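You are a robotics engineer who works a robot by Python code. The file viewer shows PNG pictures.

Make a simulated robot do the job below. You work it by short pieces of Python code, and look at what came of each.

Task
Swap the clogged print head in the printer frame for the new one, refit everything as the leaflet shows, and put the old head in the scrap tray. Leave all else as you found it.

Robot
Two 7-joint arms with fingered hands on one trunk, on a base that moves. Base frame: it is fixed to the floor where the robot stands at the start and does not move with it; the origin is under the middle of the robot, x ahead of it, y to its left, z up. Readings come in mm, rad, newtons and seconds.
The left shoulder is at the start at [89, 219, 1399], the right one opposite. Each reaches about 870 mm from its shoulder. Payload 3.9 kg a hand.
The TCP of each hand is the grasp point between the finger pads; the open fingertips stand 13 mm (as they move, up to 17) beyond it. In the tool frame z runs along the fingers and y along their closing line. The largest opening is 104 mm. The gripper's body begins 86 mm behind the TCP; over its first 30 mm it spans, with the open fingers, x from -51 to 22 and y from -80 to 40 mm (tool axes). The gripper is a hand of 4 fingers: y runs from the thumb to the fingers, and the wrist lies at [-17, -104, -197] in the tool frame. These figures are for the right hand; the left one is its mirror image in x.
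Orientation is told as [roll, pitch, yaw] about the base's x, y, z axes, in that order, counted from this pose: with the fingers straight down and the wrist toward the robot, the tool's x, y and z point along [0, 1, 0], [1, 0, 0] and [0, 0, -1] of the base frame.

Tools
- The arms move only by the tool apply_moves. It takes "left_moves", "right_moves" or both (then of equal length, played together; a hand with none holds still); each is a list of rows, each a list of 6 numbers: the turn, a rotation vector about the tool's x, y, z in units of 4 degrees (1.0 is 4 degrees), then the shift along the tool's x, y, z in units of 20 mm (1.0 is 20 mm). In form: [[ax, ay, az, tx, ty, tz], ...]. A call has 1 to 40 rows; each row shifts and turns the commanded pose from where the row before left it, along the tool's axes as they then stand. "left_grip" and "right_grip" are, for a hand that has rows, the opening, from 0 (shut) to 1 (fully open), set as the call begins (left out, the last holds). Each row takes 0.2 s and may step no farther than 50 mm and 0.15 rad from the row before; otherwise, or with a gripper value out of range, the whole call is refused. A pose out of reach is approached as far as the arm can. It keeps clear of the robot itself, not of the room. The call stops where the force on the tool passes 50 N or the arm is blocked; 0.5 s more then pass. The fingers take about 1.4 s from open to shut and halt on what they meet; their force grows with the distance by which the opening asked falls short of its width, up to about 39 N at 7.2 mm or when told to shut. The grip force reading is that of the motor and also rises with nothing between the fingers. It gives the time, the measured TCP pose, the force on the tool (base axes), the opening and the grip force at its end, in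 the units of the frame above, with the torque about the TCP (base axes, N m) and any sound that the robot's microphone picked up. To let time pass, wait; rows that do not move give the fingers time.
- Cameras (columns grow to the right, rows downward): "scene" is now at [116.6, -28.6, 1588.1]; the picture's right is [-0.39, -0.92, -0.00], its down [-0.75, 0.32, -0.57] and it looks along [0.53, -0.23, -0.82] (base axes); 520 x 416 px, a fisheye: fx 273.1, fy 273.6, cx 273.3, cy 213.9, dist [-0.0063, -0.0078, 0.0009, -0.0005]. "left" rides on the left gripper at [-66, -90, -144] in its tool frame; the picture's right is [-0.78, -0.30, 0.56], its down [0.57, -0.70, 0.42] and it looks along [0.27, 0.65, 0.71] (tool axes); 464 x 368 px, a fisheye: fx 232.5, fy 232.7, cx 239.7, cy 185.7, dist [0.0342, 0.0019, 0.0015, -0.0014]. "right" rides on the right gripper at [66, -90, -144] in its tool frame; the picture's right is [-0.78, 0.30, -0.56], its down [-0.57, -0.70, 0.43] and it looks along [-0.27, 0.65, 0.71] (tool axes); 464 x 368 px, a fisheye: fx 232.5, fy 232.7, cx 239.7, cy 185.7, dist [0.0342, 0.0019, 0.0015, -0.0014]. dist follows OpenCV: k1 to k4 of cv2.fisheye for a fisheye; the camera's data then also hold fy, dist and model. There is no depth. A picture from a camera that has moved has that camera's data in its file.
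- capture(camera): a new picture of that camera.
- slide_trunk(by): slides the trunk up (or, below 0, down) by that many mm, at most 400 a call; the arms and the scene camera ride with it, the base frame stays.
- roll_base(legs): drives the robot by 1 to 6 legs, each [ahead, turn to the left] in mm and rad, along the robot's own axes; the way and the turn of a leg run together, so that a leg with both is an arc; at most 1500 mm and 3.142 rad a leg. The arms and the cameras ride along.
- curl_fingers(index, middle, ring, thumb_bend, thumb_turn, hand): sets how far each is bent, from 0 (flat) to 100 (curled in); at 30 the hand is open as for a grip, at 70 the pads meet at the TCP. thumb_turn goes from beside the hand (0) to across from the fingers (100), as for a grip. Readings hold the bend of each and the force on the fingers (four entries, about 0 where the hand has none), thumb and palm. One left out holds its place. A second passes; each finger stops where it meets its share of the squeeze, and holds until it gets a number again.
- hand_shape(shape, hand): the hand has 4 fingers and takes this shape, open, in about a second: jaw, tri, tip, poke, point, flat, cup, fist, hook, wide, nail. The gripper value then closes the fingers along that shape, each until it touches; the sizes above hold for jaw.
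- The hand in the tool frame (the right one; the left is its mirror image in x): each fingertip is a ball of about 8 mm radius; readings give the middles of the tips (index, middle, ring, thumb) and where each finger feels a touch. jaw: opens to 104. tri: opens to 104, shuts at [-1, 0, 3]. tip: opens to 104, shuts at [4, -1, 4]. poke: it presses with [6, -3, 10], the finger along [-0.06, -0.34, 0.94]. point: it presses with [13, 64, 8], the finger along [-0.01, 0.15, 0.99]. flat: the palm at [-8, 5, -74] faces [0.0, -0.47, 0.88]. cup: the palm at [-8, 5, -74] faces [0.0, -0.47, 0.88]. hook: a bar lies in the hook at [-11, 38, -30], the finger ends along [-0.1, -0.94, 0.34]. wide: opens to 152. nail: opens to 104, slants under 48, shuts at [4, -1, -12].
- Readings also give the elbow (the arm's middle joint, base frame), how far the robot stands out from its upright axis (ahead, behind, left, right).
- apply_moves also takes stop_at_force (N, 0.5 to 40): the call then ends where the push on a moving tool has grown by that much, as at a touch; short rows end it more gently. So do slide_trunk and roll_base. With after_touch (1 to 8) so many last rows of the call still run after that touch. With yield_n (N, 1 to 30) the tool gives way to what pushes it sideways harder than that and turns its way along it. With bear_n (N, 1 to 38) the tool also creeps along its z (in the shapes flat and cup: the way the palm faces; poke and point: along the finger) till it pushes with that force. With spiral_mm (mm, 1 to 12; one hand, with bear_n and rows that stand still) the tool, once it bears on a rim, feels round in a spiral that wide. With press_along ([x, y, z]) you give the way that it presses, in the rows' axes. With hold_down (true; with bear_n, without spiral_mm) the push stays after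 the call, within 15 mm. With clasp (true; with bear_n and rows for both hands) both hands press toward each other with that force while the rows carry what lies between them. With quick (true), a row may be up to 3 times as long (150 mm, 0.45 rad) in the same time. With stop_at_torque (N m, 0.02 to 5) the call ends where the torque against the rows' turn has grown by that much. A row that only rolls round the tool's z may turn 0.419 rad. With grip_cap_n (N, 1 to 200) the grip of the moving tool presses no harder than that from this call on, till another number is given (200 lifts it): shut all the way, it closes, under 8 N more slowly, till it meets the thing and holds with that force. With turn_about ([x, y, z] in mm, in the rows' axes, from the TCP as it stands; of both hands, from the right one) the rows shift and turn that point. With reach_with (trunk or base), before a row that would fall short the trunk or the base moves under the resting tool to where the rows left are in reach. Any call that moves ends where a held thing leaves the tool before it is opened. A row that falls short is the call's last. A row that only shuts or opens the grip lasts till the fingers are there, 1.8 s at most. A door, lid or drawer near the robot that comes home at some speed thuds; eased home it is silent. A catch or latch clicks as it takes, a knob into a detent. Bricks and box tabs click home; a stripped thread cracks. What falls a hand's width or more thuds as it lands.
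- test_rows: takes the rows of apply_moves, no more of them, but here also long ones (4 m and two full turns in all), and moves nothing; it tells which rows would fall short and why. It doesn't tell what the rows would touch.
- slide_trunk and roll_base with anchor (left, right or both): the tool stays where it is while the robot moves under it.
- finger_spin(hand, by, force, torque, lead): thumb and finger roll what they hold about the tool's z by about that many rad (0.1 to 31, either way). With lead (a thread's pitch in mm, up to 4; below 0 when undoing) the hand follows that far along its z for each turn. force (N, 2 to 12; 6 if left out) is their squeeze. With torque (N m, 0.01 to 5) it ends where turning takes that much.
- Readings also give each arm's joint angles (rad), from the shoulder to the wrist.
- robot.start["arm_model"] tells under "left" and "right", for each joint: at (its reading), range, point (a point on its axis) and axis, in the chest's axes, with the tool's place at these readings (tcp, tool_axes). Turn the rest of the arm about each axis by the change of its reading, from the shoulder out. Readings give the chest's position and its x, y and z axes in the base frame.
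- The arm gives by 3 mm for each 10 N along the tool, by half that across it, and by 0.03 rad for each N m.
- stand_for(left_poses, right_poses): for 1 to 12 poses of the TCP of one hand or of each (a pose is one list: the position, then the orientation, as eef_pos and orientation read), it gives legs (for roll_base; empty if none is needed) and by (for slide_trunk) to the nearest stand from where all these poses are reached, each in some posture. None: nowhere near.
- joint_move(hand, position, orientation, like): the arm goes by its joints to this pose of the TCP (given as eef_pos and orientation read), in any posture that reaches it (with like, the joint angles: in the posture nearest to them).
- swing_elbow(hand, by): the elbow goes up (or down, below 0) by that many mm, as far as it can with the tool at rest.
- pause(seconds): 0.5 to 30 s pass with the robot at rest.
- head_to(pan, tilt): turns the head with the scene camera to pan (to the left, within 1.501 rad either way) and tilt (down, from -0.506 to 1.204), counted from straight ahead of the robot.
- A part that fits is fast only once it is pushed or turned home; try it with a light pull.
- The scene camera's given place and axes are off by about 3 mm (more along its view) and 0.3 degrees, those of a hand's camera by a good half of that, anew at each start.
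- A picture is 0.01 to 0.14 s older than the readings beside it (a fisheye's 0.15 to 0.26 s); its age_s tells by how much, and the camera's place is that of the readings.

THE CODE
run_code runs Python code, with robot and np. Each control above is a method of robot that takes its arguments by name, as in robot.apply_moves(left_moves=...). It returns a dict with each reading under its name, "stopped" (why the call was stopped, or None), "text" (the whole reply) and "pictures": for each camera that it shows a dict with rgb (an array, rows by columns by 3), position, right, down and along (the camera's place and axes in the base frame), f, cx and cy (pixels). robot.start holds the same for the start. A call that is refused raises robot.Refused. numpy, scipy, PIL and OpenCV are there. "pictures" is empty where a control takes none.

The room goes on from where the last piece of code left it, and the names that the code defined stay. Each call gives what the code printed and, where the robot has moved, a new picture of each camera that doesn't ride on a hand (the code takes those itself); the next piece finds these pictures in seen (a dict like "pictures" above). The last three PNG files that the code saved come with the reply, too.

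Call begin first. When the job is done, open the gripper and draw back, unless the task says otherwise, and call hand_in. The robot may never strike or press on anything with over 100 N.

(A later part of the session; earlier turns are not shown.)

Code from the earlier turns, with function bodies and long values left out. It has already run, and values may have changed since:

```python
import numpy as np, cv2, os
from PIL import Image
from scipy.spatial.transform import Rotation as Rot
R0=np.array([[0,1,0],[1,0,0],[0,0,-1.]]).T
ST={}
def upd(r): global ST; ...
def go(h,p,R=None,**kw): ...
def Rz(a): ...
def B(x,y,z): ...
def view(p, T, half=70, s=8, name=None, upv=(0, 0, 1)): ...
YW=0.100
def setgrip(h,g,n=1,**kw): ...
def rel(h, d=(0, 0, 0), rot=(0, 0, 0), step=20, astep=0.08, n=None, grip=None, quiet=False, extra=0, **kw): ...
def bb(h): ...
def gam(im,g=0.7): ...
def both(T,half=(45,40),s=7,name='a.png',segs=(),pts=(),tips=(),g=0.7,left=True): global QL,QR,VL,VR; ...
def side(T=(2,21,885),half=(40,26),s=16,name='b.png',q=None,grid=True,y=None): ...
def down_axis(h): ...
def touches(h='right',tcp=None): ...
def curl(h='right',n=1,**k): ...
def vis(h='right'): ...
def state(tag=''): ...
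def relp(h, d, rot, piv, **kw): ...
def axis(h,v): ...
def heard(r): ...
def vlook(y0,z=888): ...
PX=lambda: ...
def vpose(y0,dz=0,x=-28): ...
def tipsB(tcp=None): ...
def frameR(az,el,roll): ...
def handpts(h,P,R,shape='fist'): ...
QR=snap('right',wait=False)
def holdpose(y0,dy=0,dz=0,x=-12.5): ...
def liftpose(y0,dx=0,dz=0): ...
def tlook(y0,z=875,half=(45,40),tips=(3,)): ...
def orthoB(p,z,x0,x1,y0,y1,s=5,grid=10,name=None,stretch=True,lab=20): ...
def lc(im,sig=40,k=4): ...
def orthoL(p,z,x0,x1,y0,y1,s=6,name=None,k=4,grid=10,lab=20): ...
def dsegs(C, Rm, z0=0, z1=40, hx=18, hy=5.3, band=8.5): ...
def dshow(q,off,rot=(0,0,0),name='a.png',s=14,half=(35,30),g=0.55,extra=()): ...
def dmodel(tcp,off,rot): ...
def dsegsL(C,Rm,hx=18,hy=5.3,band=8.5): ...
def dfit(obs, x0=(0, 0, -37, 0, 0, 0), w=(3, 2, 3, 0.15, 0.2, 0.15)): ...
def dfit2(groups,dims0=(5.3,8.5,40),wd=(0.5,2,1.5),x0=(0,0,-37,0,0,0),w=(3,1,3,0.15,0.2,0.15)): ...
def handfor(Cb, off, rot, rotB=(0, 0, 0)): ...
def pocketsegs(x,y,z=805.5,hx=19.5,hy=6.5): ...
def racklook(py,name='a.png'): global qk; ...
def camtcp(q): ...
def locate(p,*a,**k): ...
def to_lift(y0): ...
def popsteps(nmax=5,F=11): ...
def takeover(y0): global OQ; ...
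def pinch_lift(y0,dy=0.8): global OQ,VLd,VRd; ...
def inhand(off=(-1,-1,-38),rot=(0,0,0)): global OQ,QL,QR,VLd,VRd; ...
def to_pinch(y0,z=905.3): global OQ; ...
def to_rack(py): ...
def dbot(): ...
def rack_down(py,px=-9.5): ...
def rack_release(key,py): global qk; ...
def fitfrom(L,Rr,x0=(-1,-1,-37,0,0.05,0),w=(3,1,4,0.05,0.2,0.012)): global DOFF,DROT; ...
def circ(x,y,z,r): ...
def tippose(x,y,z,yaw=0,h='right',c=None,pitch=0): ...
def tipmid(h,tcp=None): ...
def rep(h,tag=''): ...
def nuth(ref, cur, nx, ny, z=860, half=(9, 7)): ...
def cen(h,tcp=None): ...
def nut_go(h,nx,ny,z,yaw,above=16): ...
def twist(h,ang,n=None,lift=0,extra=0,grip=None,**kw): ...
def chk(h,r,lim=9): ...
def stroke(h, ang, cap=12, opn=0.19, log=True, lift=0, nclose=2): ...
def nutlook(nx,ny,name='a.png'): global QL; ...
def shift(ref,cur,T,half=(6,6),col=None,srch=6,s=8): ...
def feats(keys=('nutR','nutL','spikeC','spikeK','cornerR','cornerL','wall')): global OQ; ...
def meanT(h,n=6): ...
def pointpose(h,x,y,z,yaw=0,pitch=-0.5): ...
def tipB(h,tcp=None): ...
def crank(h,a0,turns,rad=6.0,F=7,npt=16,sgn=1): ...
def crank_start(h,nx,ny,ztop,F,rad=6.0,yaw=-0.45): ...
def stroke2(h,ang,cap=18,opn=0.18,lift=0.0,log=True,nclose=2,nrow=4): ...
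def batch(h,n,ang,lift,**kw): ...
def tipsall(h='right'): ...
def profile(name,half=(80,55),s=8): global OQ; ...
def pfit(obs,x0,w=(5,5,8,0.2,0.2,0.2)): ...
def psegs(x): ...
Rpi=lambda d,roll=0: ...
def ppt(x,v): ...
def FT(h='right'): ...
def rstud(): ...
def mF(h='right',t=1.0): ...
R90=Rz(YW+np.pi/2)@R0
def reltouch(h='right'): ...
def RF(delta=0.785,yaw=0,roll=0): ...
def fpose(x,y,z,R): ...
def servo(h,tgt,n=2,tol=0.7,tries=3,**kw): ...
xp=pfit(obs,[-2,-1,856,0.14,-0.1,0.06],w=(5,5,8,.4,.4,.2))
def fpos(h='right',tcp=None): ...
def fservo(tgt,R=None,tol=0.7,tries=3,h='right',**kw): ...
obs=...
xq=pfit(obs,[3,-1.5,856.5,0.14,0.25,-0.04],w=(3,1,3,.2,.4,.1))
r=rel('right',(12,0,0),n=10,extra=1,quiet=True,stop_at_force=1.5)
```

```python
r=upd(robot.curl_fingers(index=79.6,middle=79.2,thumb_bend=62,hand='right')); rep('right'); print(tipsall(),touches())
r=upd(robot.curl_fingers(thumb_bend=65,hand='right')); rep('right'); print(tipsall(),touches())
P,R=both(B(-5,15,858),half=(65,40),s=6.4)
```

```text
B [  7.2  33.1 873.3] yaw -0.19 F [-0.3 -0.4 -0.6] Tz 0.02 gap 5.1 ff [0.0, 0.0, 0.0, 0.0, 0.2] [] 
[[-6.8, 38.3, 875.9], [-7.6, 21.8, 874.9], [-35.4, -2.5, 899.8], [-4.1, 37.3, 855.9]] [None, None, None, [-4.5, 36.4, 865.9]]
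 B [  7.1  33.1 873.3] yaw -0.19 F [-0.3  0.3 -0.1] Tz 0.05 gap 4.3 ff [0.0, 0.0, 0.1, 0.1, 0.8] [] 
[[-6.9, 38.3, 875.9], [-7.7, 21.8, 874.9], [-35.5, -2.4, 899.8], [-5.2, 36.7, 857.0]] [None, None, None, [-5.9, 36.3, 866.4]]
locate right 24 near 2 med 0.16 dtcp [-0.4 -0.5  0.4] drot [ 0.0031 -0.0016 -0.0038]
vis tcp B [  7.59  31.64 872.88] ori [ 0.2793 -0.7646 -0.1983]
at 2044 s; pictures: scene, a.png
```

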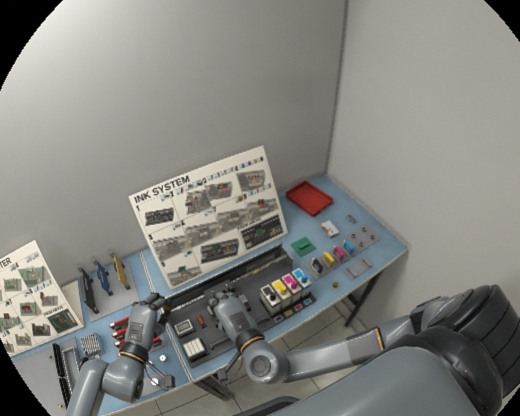

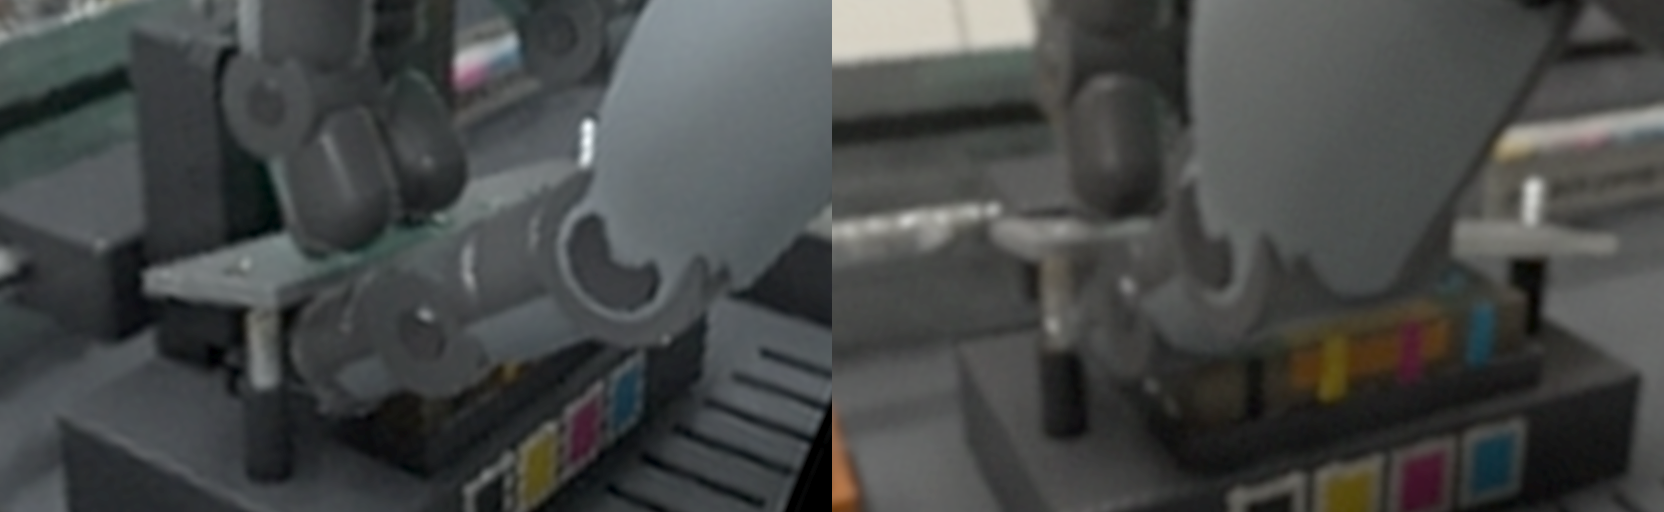

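```python
r=upd(robot.curl_fingers(thumb_bend=60,hand='right'))
r=rel('right',(-18,1,-1),n=10,quiet=True,stop_at_force=2); print(r['stopped']); rep('right')
r=rel('right',(-12,0,25),n=5,quiet=True,stop_at_force=3); print(r['stopped'])
r=go('right',*fpose(-30,0,950,RF()),quiet=True,stop_at_force=5); print(r['stopped'])
r=upd(robot.hand_shape(shape='nail',hand='right')); r=setgrip('right',0.33,n=5,grip_cap_n=5)
def to_pi(z=935,y=42):
    for P,R in [(B(-30,-10,960),Rz(YW+0.4)@R0),(B(-20,0,960),R90),(B(-10,10,960),Rpi(-0.8)),(B(0,y,z),Rpi(0))]:
        r=go('right',P,R,quiet=True,stop_at_force=5)
        if r['stopped']: raise RuntimeError(r['stopped'])
def from_pi():
    for P,R in [(B(-10,10,960),Rpi(-0.8)),(B(-20,0,960),R90),(B(-30,-10,960),Rz(YW+0.4)@R0),fpose(-30,0,950,RF())]:
        r=go('right',P,R,quiet=True,stop_at_force=5)
        if r['stopped']: raise RuntimeError(r['stopped'])
to_pi()
both(B(1,0,855),half=(70,45),s=6,pts=[B(1,45,860.5),B(1,-45,860.5)])
```

```text
None
 B [-13.2  32.5 871.7] yaw -0.19 F [ 0.9  0.3 -0.4] Tz -0.03 gap 5.2 ff [0.0, 0.0, 0.0, 0.1, 0.1] [] 
None
None
locate right 3 near 3 med 0.23 dtcp [-2.7  0.6  0.1] drot [ 0.0012  0.0017 -0.0052]
vis tcp B [ -0.53  41.32 935.05] ori [ 0.0008 -0.0089 -3.1513]
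at 2066 s; pictures: scene, a.png
```

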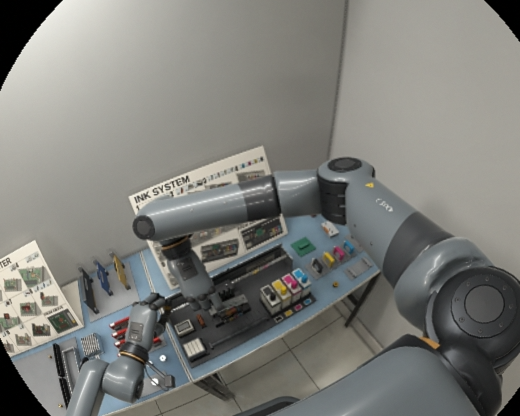

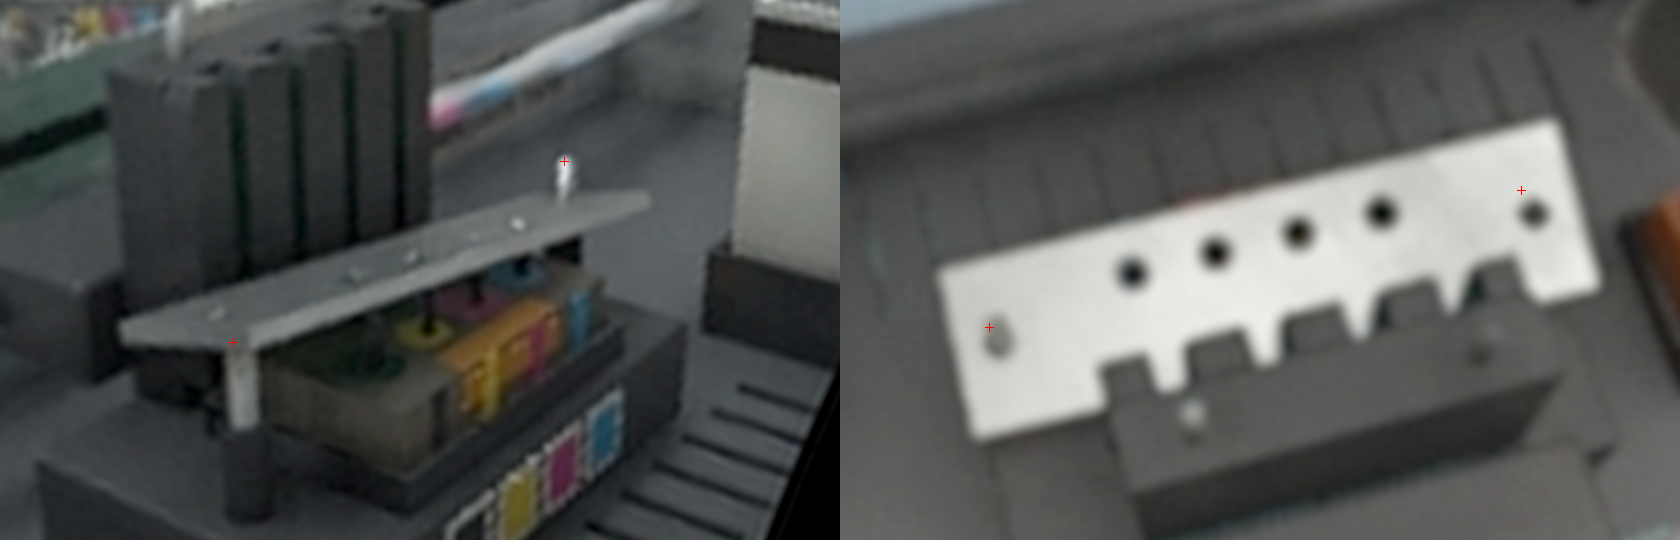

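```python
RN=Rz(YW)@Rot.from_rotvec([0,-0.02,0]).as_matrix()@Rz(np.pi-0.03)@R0
r=go('right',B(7,47.5,872),RN,step=15,quiet=True,stop_at_force=3); print(r['stopped'])
servo('right',(7,47.5,846),stop_at_force=1.5); print(tipsall())
for i in range(4):
    r=rel('right',(-2.2,0,0),n=3,extra=1,quiet=True,stop_at_force=2); rep('right'); print(heard(r),touches()[3])
    if r['stopped']: break
both(B(1,0,855),half=(70,45),s=6,pts=[B(1,45,860.5),B(1,-45,860.5)])
```

```text
None
 B [  7.2  48.3 845.9] yaw -3.17 F [0.2 0.3 0.2] Tz -0.02 gap 34.8 ff [0.0, 0.0, 0.0, 0.0, 0.0] [] 
[[-17.5, 39.8, 857.4], [9.5, 59.6, 892.1], [14.0, 77.9, 899.4], [33.1, 46.9, 859.7]]
 B [  6.   46.5 845.6] yaw -3.17 F [-0.2  0.5 -0.1] Tz -0.03 gap 34.8 ff [0.0, 0.0, 0.0, 0.0, 0.1] [] 
[] [20.3, 44.2, 849.8]
 B [  4.1  47.4 844.3] yaw -3.17 F [-0.6  0.3  0. ] Tz -0.03 gap 34.8 ff [0.0, 0.0, 0.0, 0.1, 0.0] [] 
[] [18.4, 45.1, 848.5]
 B [ -0.4  47.2 845.1] yaw -3.17 F [-0.9  0.1 -0.4] Tz 0.0 gap 34.8 ff [0.0, 0.0, 0.1, 0.0, 0.1] [] 
[] [14.0, 45.0, 849.3]
 B [ -0.4  47.8 846.6] yaw -3.17 F [-0.5  0.3 -0.3] Tz 0.02 gap 34.8 ff [0.1, 0.0, 0.0, 0.0, 0.1] [] 
[] [13.9, 45.6, 850.8]
locate: too few 1
vis tcp B [ -1.03  47.72 847.02] ori [ 0.0002  0.0212 -3.1739]
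at 2078 s; pictures: scene, a.png
```

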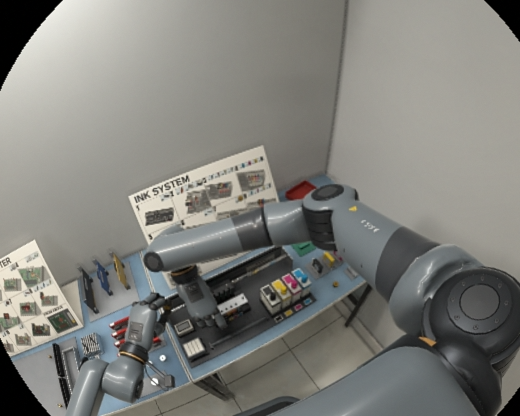

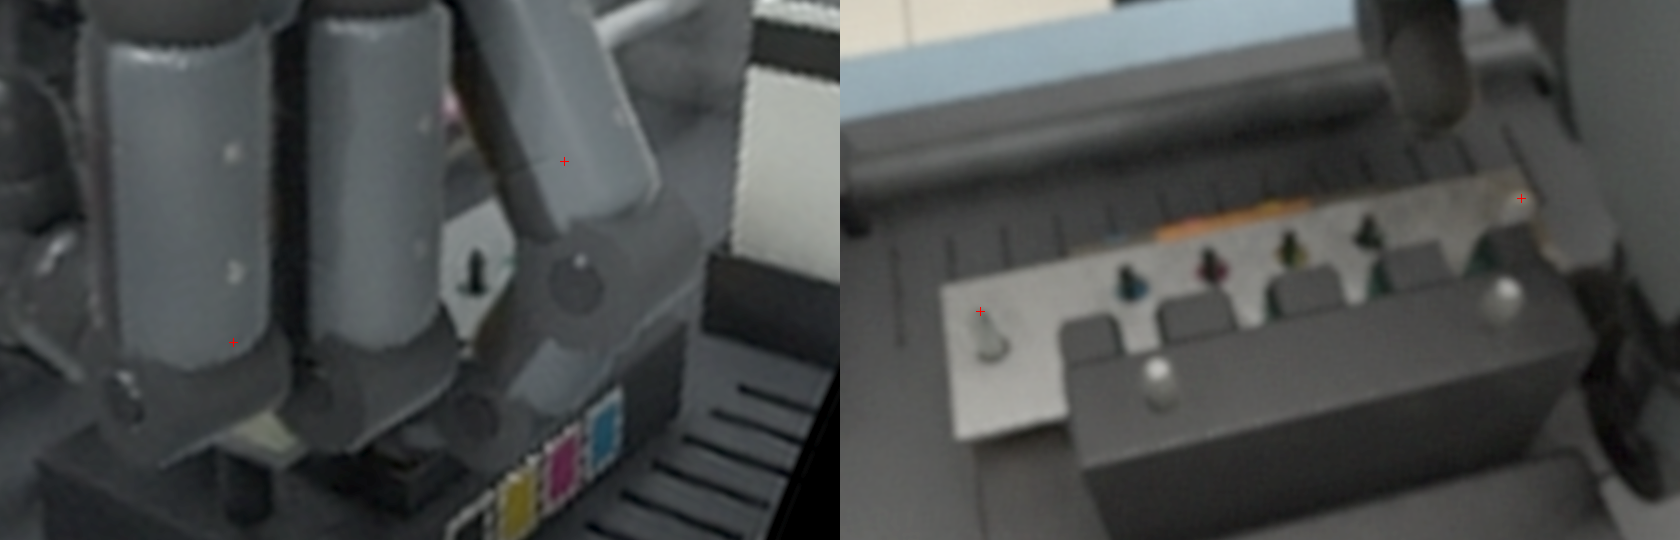

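```python
def nail_lift(n=5,dz=3.4):
    for i in range(n):
        F,T=FT()
        r=rel('right',(np.clip(0.4*F[0],-0.7,0.7),np.clip(0.3*F[1],-0.5,0.5)-0.2,dz),rot=(0.012,0,0),n=3,extra=1,quiet=True); rep('right'); print(r['stopped'],reltouch())
        if r['stopped'] or ST['right_finger forces'][4]<2.5 or ST['right_finger_gap']<16: return False
    return True
servo('right',(0.8,47.5,839.3),stop_at_force=2); print(tipsall())
r=setgrip('right',0.0,n=8,grip_cap_n=5); rep('right'); print(touches(),reltouch())
r=setgrip('right',0.0,n=3,grip_cap_n=8); rep('right'); print(touches(),reltouch())
print(nail_lift(),touches())
```

```text
B [  1.2  47.4 838.4] yaw -3.17 F [-0.6  1.   0.8] Tz 0.01 gap 35.1 ff [0.0, 0.0, 0.0, 0.0, 0.4] [] 
[[-23.4, 39.0, 849.9], [3.6, 58.8, 884.6], [8.1, 77.1, 891.9], [27.5, 45.4, 852.0]]
 B [  1.3  47.3 838.8] yaw -3.17 F [-0.6 -0.5  2.3] Tz -0.01 gap 23.7 ff [2.9, 0.0, 0.1, 0.0, 2.8] [] 
[[-11.4, 38.4, 848.4], None, None, [16.4, 45.7, 848.0]] [[0.0, -5.8, 2.4], None, None, [1.7, 6.4, 5.0]]
 B [  1.4  47.4 838.9] yaw -3.17 F [-0.3  0.5  2. ] Tz -0.02 gap 23.6 ff [3.6, 0.1, 0.0, 0.0, 3.9] [] 
[[-11.7, 39.2, 847.9], None, None, [16.8, 47.2, 848.9]] [[-0.6, -5.3, 2.9], None, None, [0.1, 5.1, 4.0]]
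 B [  0.8  47.2 841.5] yaw -3.18 F [ 0.2 -0.7 -1.1] Tz -0.01 gap 22.6 ff [6.4, 0.1, 0.0, 0.0, 4.4] [] 
None [[0.2, -5.5, 5.3], None, None, [-0.7, 5.6, 6.3]]
 B [  0.9  48.1 843.2] yaw -3.18 F [-0.7 -0.2 -0.2] Tz -0.03 gap 21.9 ff [3.9, 0.0, 0.0, 0.0, 4.7] [] 
None [[1.9, -5.6, 5.7], None, None, [-0.6, 5.4, 7.1]]
 B [  1.2  47.6 848.2] yaw -3.18 F [-0.3  0.5  0. ] Tz -0.11 gap 22.1 ff [6.3, 0.1, 0.0, 0.1, 7.3] [] 
None [[3.2, -5.2, 6.9], None, None, [-0.5, 5.8, 6.8]]
 B [  0.2  47.6 851.4] yaw -3.18 F [ 0.1  1.  -1. ] Tz -0.02 gap 21.3 ff [6.8, 0.0, 0.0, 0.0, 9.1] [] 
None [[3.2, -4.5, 6.6], None, None, [-1.5, 5.3, 5.9]]
 B [  1.2  47.2 855. ] yaw -3.18 F [-1.6  0.3  0.3] Tz -0.06 gap 21.3 ff [7.5, 0.1, 0.0, 0.0, 8.9] [] 
None [[3.5, -5.0, 6.6], None, None, [-1.7, 4.0, 7.5]]
True [[-11.3, 35.0, 859.0], None, None, [18.1, 47.0, 860.8]]
at 2090 s; pictures: scene
```

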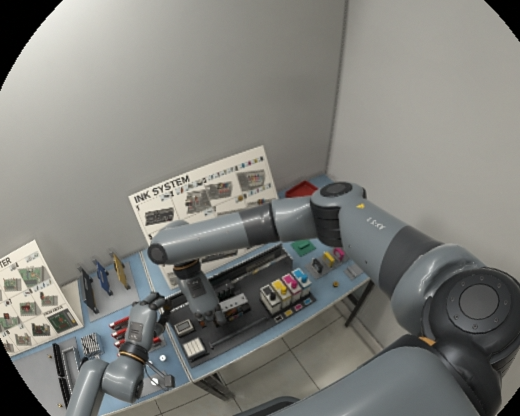

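```python
r=rel('right',(-0.7,-0.3,3),n=3,extra=1,quiet=True); rep('right'); print(touches())
for i in range(4):
    r=rel('right',(-2,-0.15,0),rot=(0,0,0.01),n=2,extra=1,quiet=True,stop_at_force=2); rep('right'); F=mF(t=0.5); print(F.round(1),touches())
    if r['stopped'] or F[0]>1.0: break
both(B(1,10,855),half=(70,45),s=6,pts=[B(1,45,860.5),B(1,-45,860.5)])
```

```text
B [ -0.1  45.3 857.7] yaw -3.18 F [-0.9 -0.4  0.4] Tz -0.06 gap 21.3 ff [7.0, 0.0, 0.0, 0.0, 9.4] [] 
[[-13.1, 33.1, 861.0], None, None, [16.7, 44.4, 865.1]]
 B [ -1.4  46.  856.4] yaw -3.17 F [-0.7  0.1 -0.6] Tz -0.04 gap 21.0 ff [5.2, 0.0, 0.2, 0.0, 8.7] [] 
[-0.5 -0.3 -0.7] [[-13.8, 35.2, 860.4], None, None, [14.1, 46.1, 863.7]]
 B [ -3.3  45.8 857.3] yaw -3.15 F [ 0.3 -0.3  0. ] Tz -0.01 gap 21.7 ff [3.5, 0.1, 0.2, 0.0, 6.8] [] 
[-0.2  0.1 -0.1] [[-15.6, 34.2, 860.8], None, None, [10.8, 45.0, 864.7]]
 B [ -4.4  46.1 857.3] yaw -3.14 F [1.4 0.1 0.7] Tz 0.0 gap 21.6 ff [3.2, 0.1, 0.0, 0.1, 6.2] [] 
[0.8 0.4 1.3] [[-17.0, 36.5, 862.1], None, None, [10.5, 45.8, 865.0]]
 B [ -7.1  45.7 858.3] yaw -3.14 F [1.3 0.9 1.3] Tz 0.02 gap 21.4 ff [3.2, 0.0, 0.0, 0.0, 6.7] [] 
[1.1 1.2 0.8] [[-18.7, 38.0, 862.9], None, None, [8.1, 46.3, 865.1]]
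locate right 2 near 2 med 0.74 dtcp [-1.6  0.8 -0. ] drot [-0.0006 -0.0005 -0.0044]
vis tcp B [ -8.21  45.93 857.99] ori [-0.0588  0.019  -3.1376]
at 2097 s; pictures: scene, a.png
```

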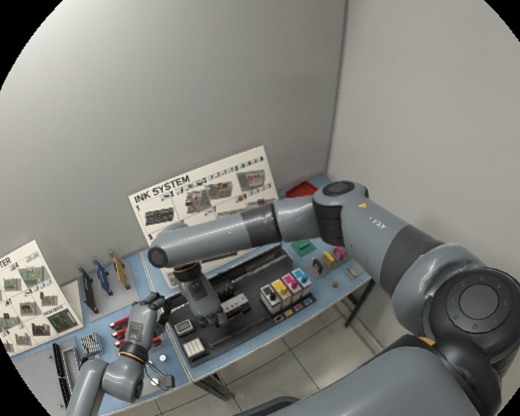

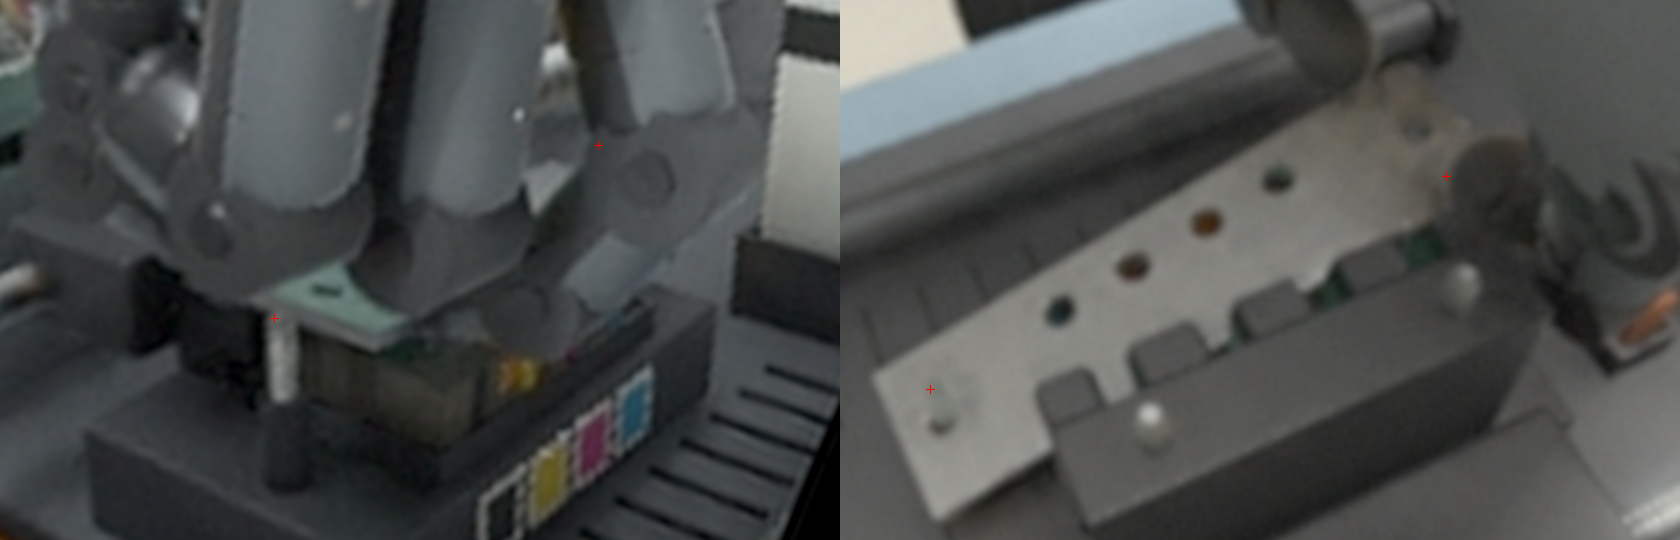

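```python
r=rel('right',(0.3,0,-2.5),n=3,extra=1,quiet=True); rep('right'); print(mF(t=0.5).round(1),touches())
r=setgrip('right',0.0,n=2,grip_cap_n=3)
r=setgrip('right',0.33,n=4); rep('right'); print(heard(r),tipsall()[::3])
r=rel('right',(0,0,30),step=8,quiet=True,stop_at_force=3); rep('right')
r=go('right',B(-5,40,935),Rpi(0),quiet=True,stop_at_force=4)
both(B(1,0,855),half=(70,45),s=6,pts=[B(1,45,860.5),B(1,-45,860.5)])
```

```text
B [ -7.4  48.  856.1] yaw -3.14 F [0.6 1.4 2. ] Tz -0.02 gap 21.8 ff [5.0, 0.0, 0.0, 0.0, 11.9] [] 
[1.2 2.4 2.2] [[-19.0, 39.7, 861.4], None, None, [8.2, 48.9, 863.3]]
 B [ -7.7  45.7 855.3] yaw -3.14 F [-0.6 -0.   0.2] Tz -0.03 gap 35.1 ff [0.1, 0.0, 0.1, 0.0, 0.1] [] 
[] [[-30.6, 35.9, 866.6], [18.0, 44.1, 868.7]]
 B [ -6.4  45.3 884.5] yaw -3.14 F [ 0.1 -0.2  0. ] Tz 0.04 gap 35.1 ff [0.0, 0.0, 0.0, 0.1, 0.0] [] 
locate right 2 near 2 med 0.53 dtcp [-1.7  0.   0.3] drot [-0.0008  0.001  -0.0043]
vis tcp B [ -8.    39.98 935.3 ] ori [-0.0051  0.0048 -3.1391]
at 2106 s; pictures: scene, a.png
```

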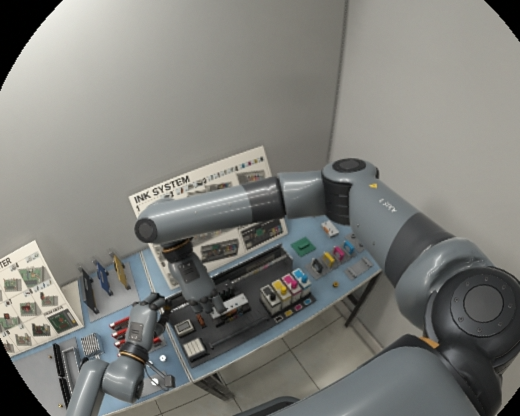

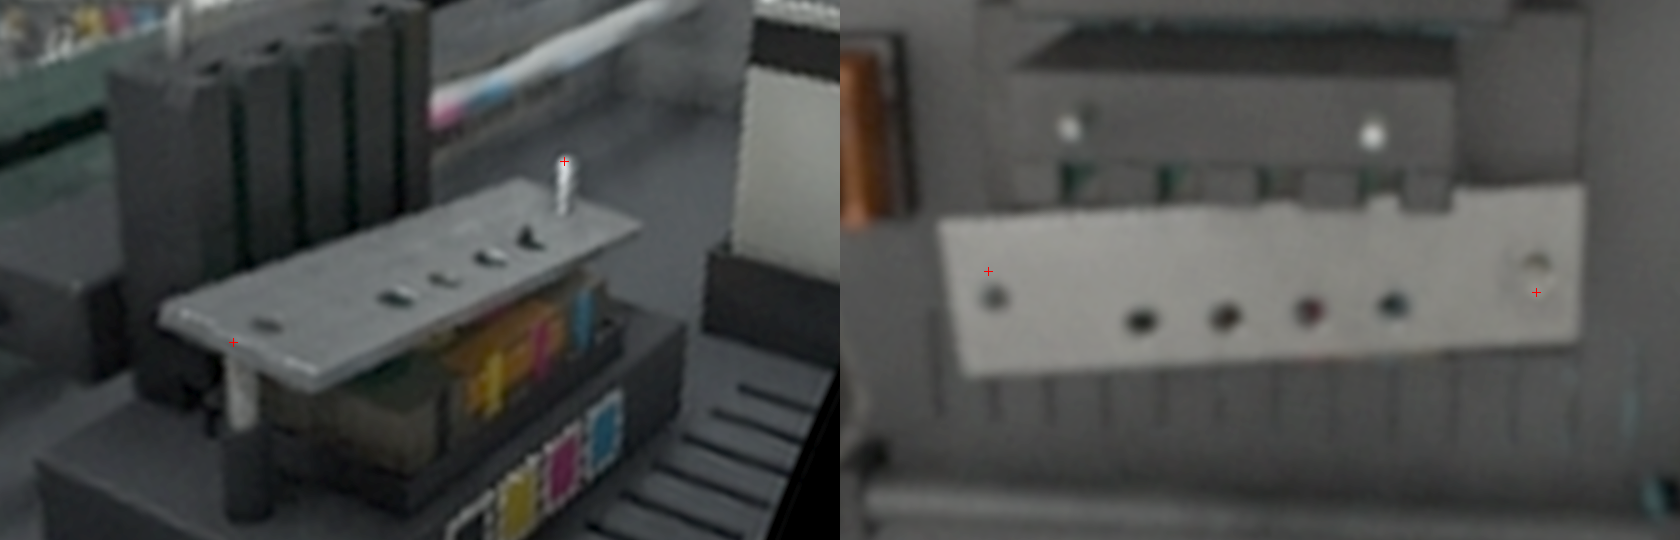

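```python
from_pi()
r=upd(robot.hand_shape(shape='tri',hand='right')); r=setgrip('right',0.3,n=3,grip_cap_n=12)
r=upd(robot.curl_fingers(index=79.5,middle=80,thumb_bend=58,hand='right'))
RG=Rz(YW)@Rz(-0.1)@Rz(-YW)@RF(roll=0.2)
r=go('right',B(-18,37,885),RG,quiet=True,stop_at_force=3); print(r['stopped'])
servo('right',(-14,36.8,866.5),stop_at_force=1.5); print(ST['right_fingertips'],tipsall())
P,R=both(B(-12,35,856),half=(40,30),s=10,tips=(0,1,3),segs=psegs(xp)[0])
```

```text
None
 B [-13.7  36.1 866. ] yaw -0.29 F [ 0.2  0.8 -0.1] Tz 0.03 gap 7.7 ff [0.0, 0.1, 0.0, 0.0, 0.0] [] 
[[5.7, -9.3, -10.7], [-10.8, -8.9, -15.6], [-29.5, -7.0, -53.4], [0.7, -25.1, 2.9]] [[-27.2, 42.8, 868.1], [-32.0, 26.3, 868.6], [-59.6, 5.1, 892.4], [-28.9, 42.2, 846.7]]
locate right 27 near 1 med 0.15 dtcp [ 0.8 -2.   0.3] drot [ 0.0034 -0.0011 -0.0033]
vis tcp B [-12.61  35.65 866.82] ori [ 0.2804 -0.7648 -0.2988]
tips B [[-26.1, 42.5, 868.9], [-31.0, 25.9, 869.3], [-27.8, 41.9, 847.6]]
at 2128 s; pictures: scene, a.png
```

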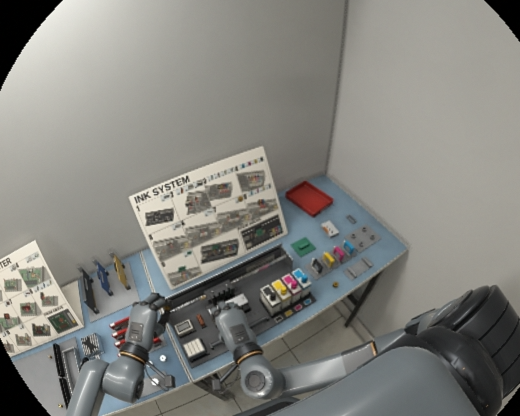

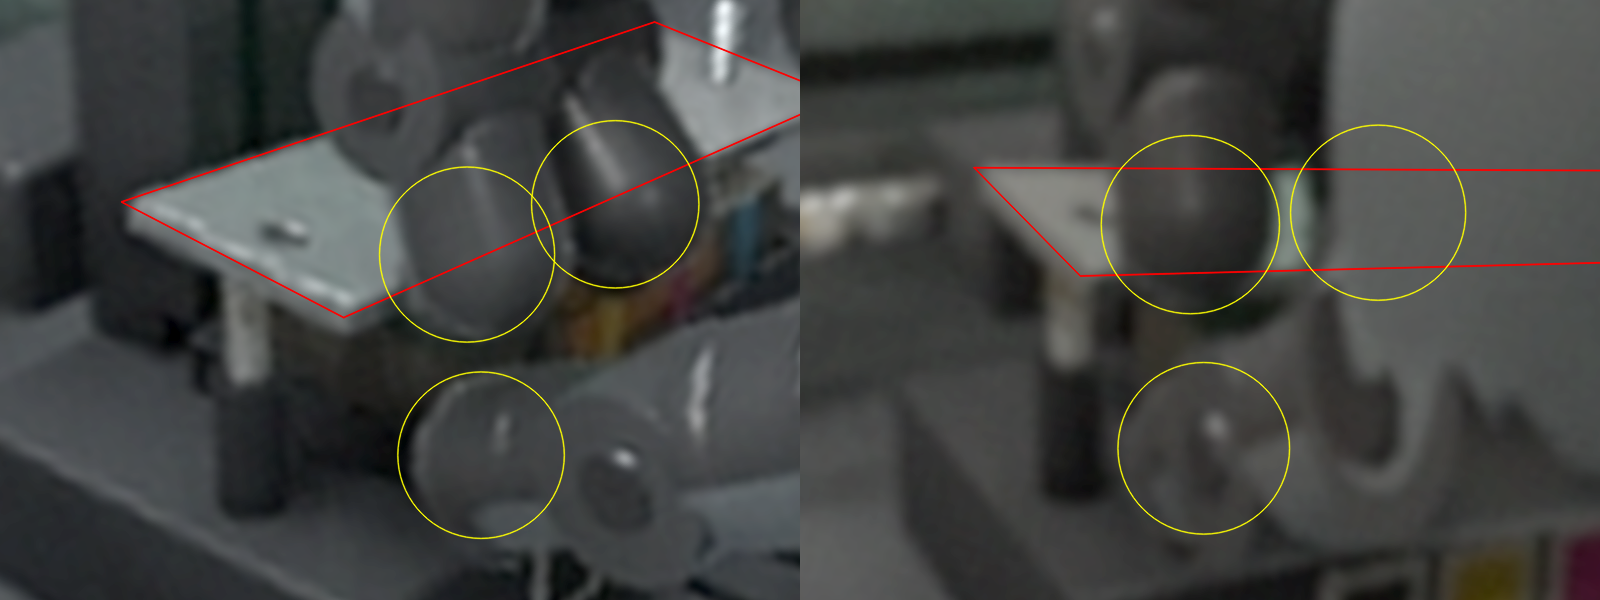

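```python
r=upd(robot.curl_fingers(middle=78.3,thumb_bend=54,hand='right'))
r=rel('right',(0,0.3,2.3),n=2,extra=1,quiet=True); rep('right')
r=rel('right',(13.5,0,0),n=10,extra=1,quiet=True,stop_at_force=1.5); print(r['stopped']); rep('right'); print(ST['right_fingertips'],tipsall())
P,R=both(B(-12,35,856),half=(40,30),s=10,tips=(0,1,3),segs=psegs(xp)[0])
```

```text
B [-13.2  35.4 870.6] yaw -0.29 F [ 0.4 -0.1  1. ] Tz 0.01 gap 12.0 ff [0.0, 0.1, 0.1, 0.0, 0.0] [] 
None
 B [ -0.3  35.9 869.9] yaw -0.29 F [ 0.3  0.1 -1.3] Tz -0.02 gap 12.0 ff [0.0, 0.0, 0.0, 0.0, 0.0] [] 
[[5.7, -9.3, -10.7], [-11.2, -6.0, -11.7], [-29.5, -7.0, -53.4], [-1.0, -31.1, 4.2]] [[-13.8, 42.7, 872.0], [-13.9, 25.5, 871.7], [-46.2, 4.9, 896.4], [-18.9, 41.8, 845.3]]
locate right 27 near 3 med 0.13 dtcp [ 0.3 -0.6 -0.1] drot [ 0.0023 -0.0007 -0.004 ]
vis tcp B [  0.69  35.96 869.44] ori [ 0.2805 -0.7643 -0.2987]
tips B [[-12.8, 42.8, 871.6], [-13.0, 25.5, 871.2], [-17.9, 41.9, 844.8]]
at 2133 s; pictures: scene, a.png
```

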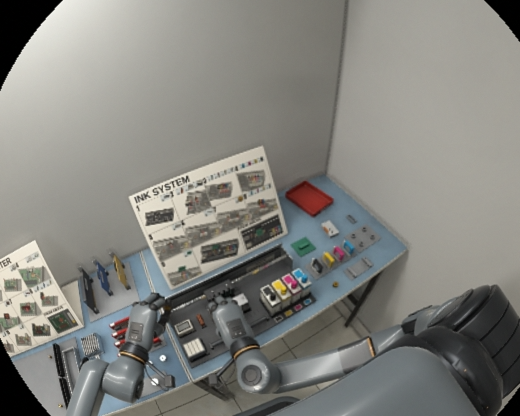

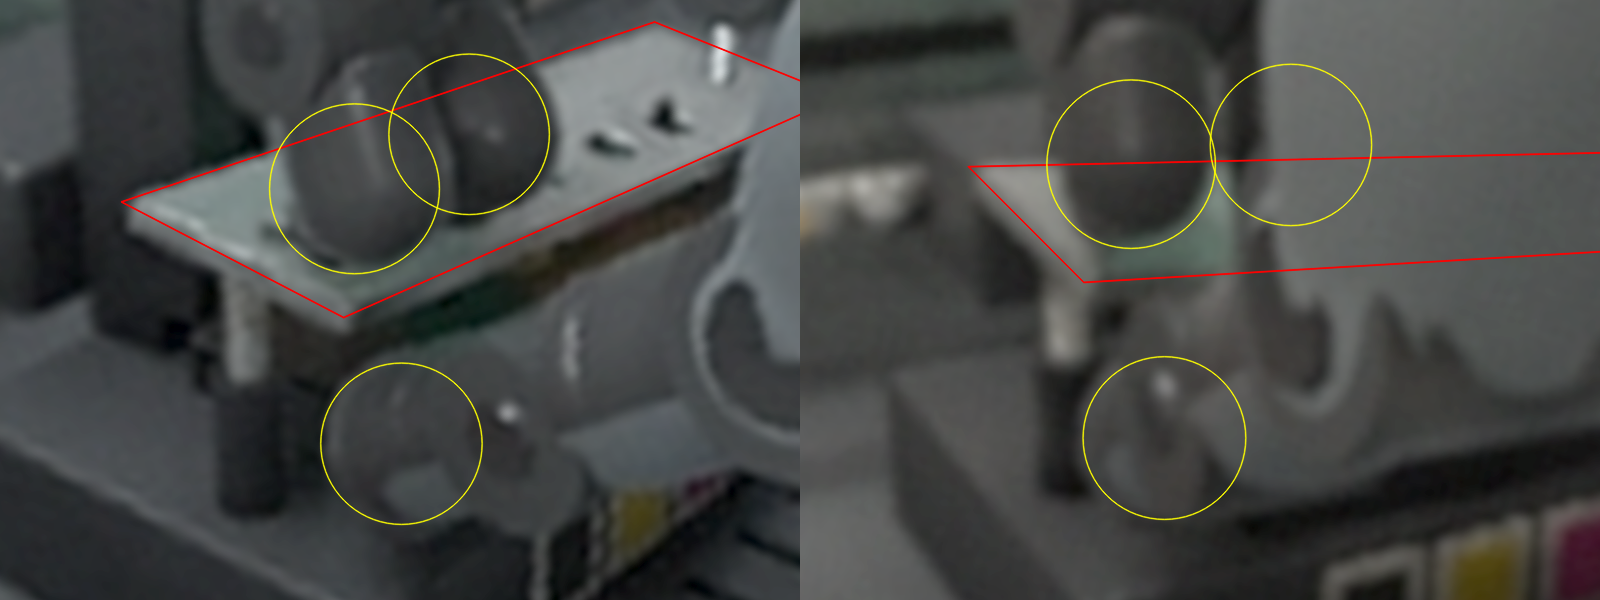

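```python
r=upd(robot.curl_fingers(thumb_bend=57,hand='right')); print(tipsall()[3],ST['right_finger forces'])
r=rel('right',(0,0,-2.5),n=3,extra=1,quiet=True,stop_at_force=1.5); print(r['stopped']); rep('right'); print(tipsall(),touches())
for t in (61,64,67):
    r=upd(robot.curl_fingers(thumb_bend=t,hand='right')); rep('right'); print(tipsall(),touches())
P,R=both(B(-12,35,856),half=(40,30),s=10,segs=psegs(xp)[0])
```

```text
[-17.6, 41.5, 846.4] [0.0, 0.1, 0.1, 0.0, 0.0, 0.0]
None
 B [ -0.2  36.9 867.1] yaw -0.29 F [-0.6 -0.6 -0.1] Tz 0.0 gap 10.8 ff [0.4, 0.1, 0.0, 0.0, 0.1] [] 
[[-13.7, 43.7, 869.2], [-13.8, 26.5, 868.9], [-46.2, 6.0, 893.5], [-17.2, 42.5, 843.6]] [[4.6, 41.3, 880.7], None, None, [-16.1, 39.9, 860.3]]
 B [ -0.6  37.3 867.3] yaw -0.29 F [-0.1 -0.3  0.7] Tz 0.01 gap 5.4 ff [3.2, 0.0, 0.0, 0.0, 3.1] [] 
[[-13.4, 43.8, 868.8], [-14.2, 26.8, 869.1], [-46.5, 6.3, 893.8], [-13.5, 42.1, 849.7]] [[-11.7, 49.5, 861.5], None, None, [-12.3, 40.9, 856.7]]
 B [ -0.5  37.  866.9] yaw -0.29 F [-0.9  0.7 -0.3] Tz 0.01 gap 8.4 ff [0.1, 0.0, 0.1, 0.0, 0.5] [] 
[[-14.5, 43.9, 868.7], [-14.1, 26.5, 868.7], [-46.4, 6.0, 893.4], [-15.9, 42.3, 846.7]] [None, None, None, [-12.3, 42.3, 852.5]]
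 B [ -2.2  36.4 866.2] yaw -0.29 F [-3.9  0.2  0.8] Tz -0.03 gap 2.7 ff [0.0, 4.1, 0.1, 0.0, 8.7] [] 
[[-14.4, 43.3, 868.5], [-16.3, 26.7, 867.0], [-48.0, 5.4, 892.7], [-11.3, 41.2, 851.8]] [None, [-10.4, 23.5, 862.5], None, [-11.6, 41.9, 859.8]]
locate right 25 near 1 med 0.15 dtcp [ 1.  -0.9 -0.5] drot [ 0.0024 -0.0022 -0.0029]
vis tcp B [ -0.72  35.6  866.66] ori [ 0.2779 -0.7656 -0.2957]
at 2140 s; pictures: scene, a.png
```

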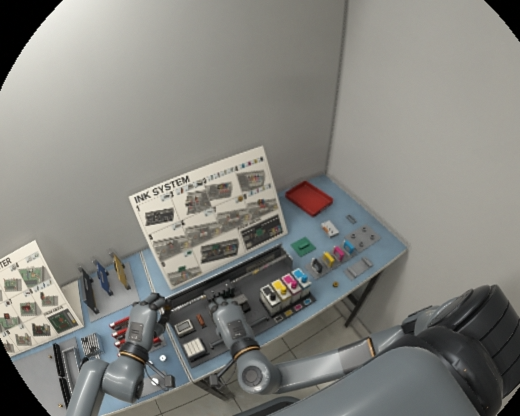

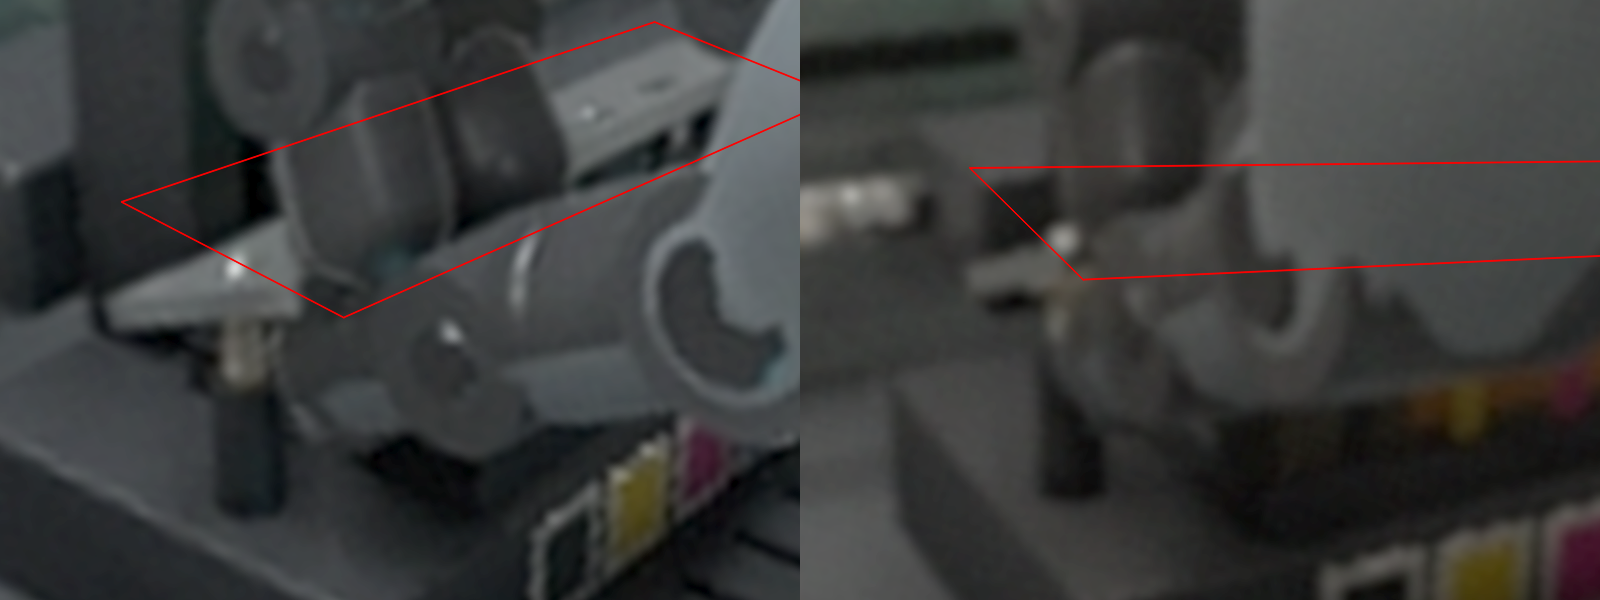

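```python
P,R=both(B(1,0,855),half=(70,45),s=6,pts=[B(1,45,860.5),B(1,-45,860.5)])
Image.fromarray(np.hstack([gam(view(q,B(1,-38,855),(28,20),15)['im']) for q in (QL,QR)])).save('b.png')
```

```text
locate right 26 near 1 med 0.14 dtcp [-0.2 -1.2  0.3] drot [ 0.0021 -0.0039 -0.0039]
vis tcp B [ -0.61  35.51 866.2 ] ori [ 0.2802 -0.7655 -0.2965]
at 2140 s; pictures: scene, a.png, b.png
```

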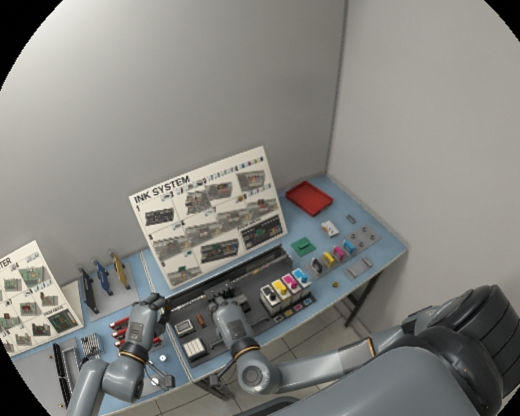

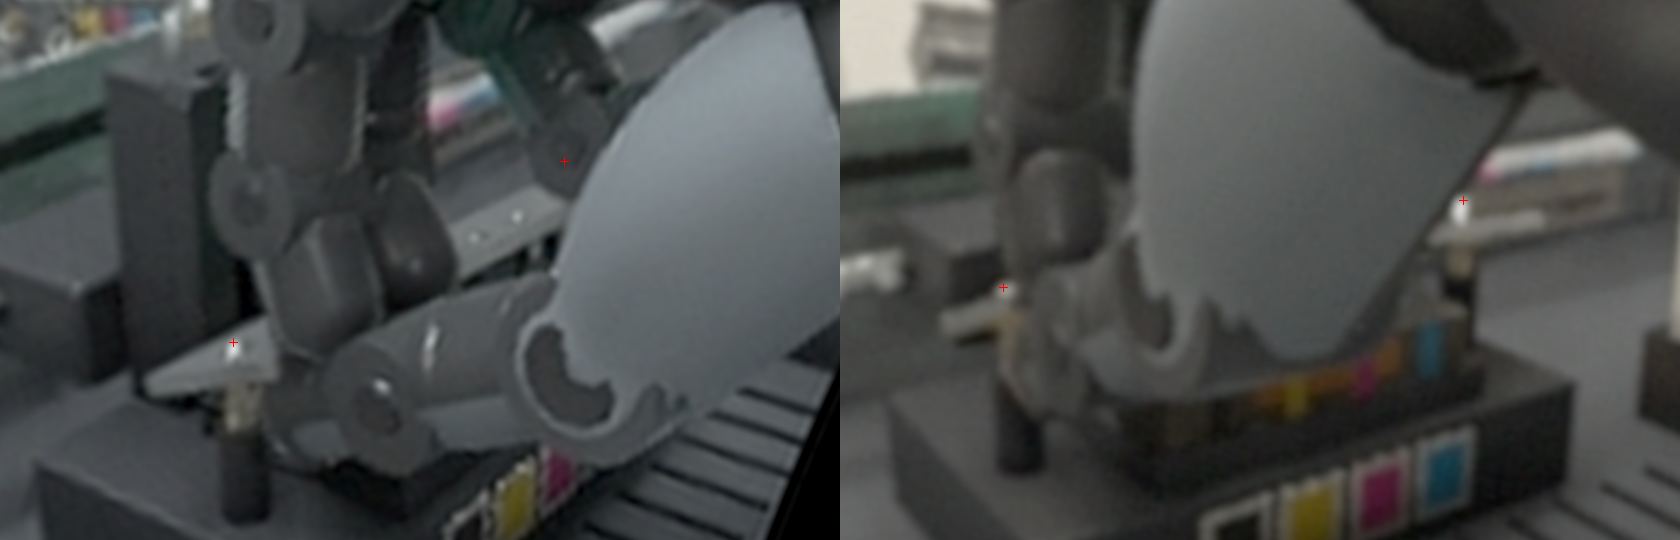

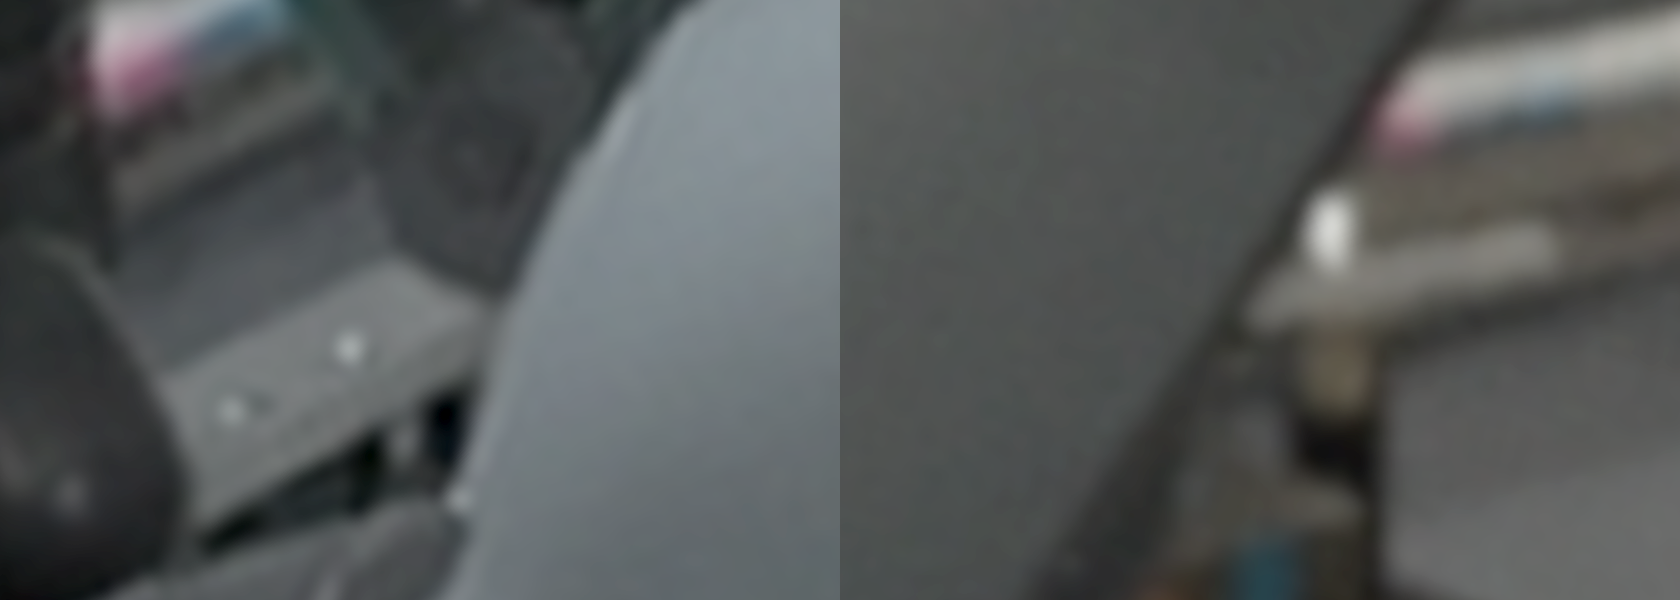

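```python
r=upd(robot.curl_fingers(thumb_bend=57,hand='right')); rep('right')
r=rel('right',(-16,0,1),n=8,quiet=True,stop_at_force=2.5); print(r['stopped'],heard(r)); rep('right')
r=rel('right',(-12,0,25),n=5,quiet=True,stop_at_force=3); print(r['stopped'])
r=go('right',*fpose(-30,0,950,RF()),quiet=True,stop_at_force=5); print(r['stopped'])
r=upd(robot.hand_shape(shape='nail',hand='right')); r=setgrip('right',0.33,n=5,grip_cap_n=5)
to_pi()
both(B(1,0,855),half=(70,45),s=6,pts=[B(1,45,860.5),B(1,-45,860.5)])
```

```text
B [ -1.1  37.6 867.2] yaw -0.29 F [-0.9  0.1  0.3] Tz -0.01 gap 11.8 ff [0.1, 0.1, 0.0, 0.1, 0.1] [] 
None []
 B [-16.9  36.9 866.9] yaw -0.29 F [-0.9 -0.1  0.2] Tz -0.03 gap 10.3 ff [0.0, 0.0, 0.1, 0.0, 0.0] [] 
None
None
locate right 2 near 2 med 0.56 dtcp [-1.1  0.3 -0. ] drot [-0.      0.0006 -0.0033]
vis tcp B [ -1.03  42.28 935.48] ori [ 0.0005  0.0011 -3.144 ]
at 2162 s; pictures: scene, a.png
```

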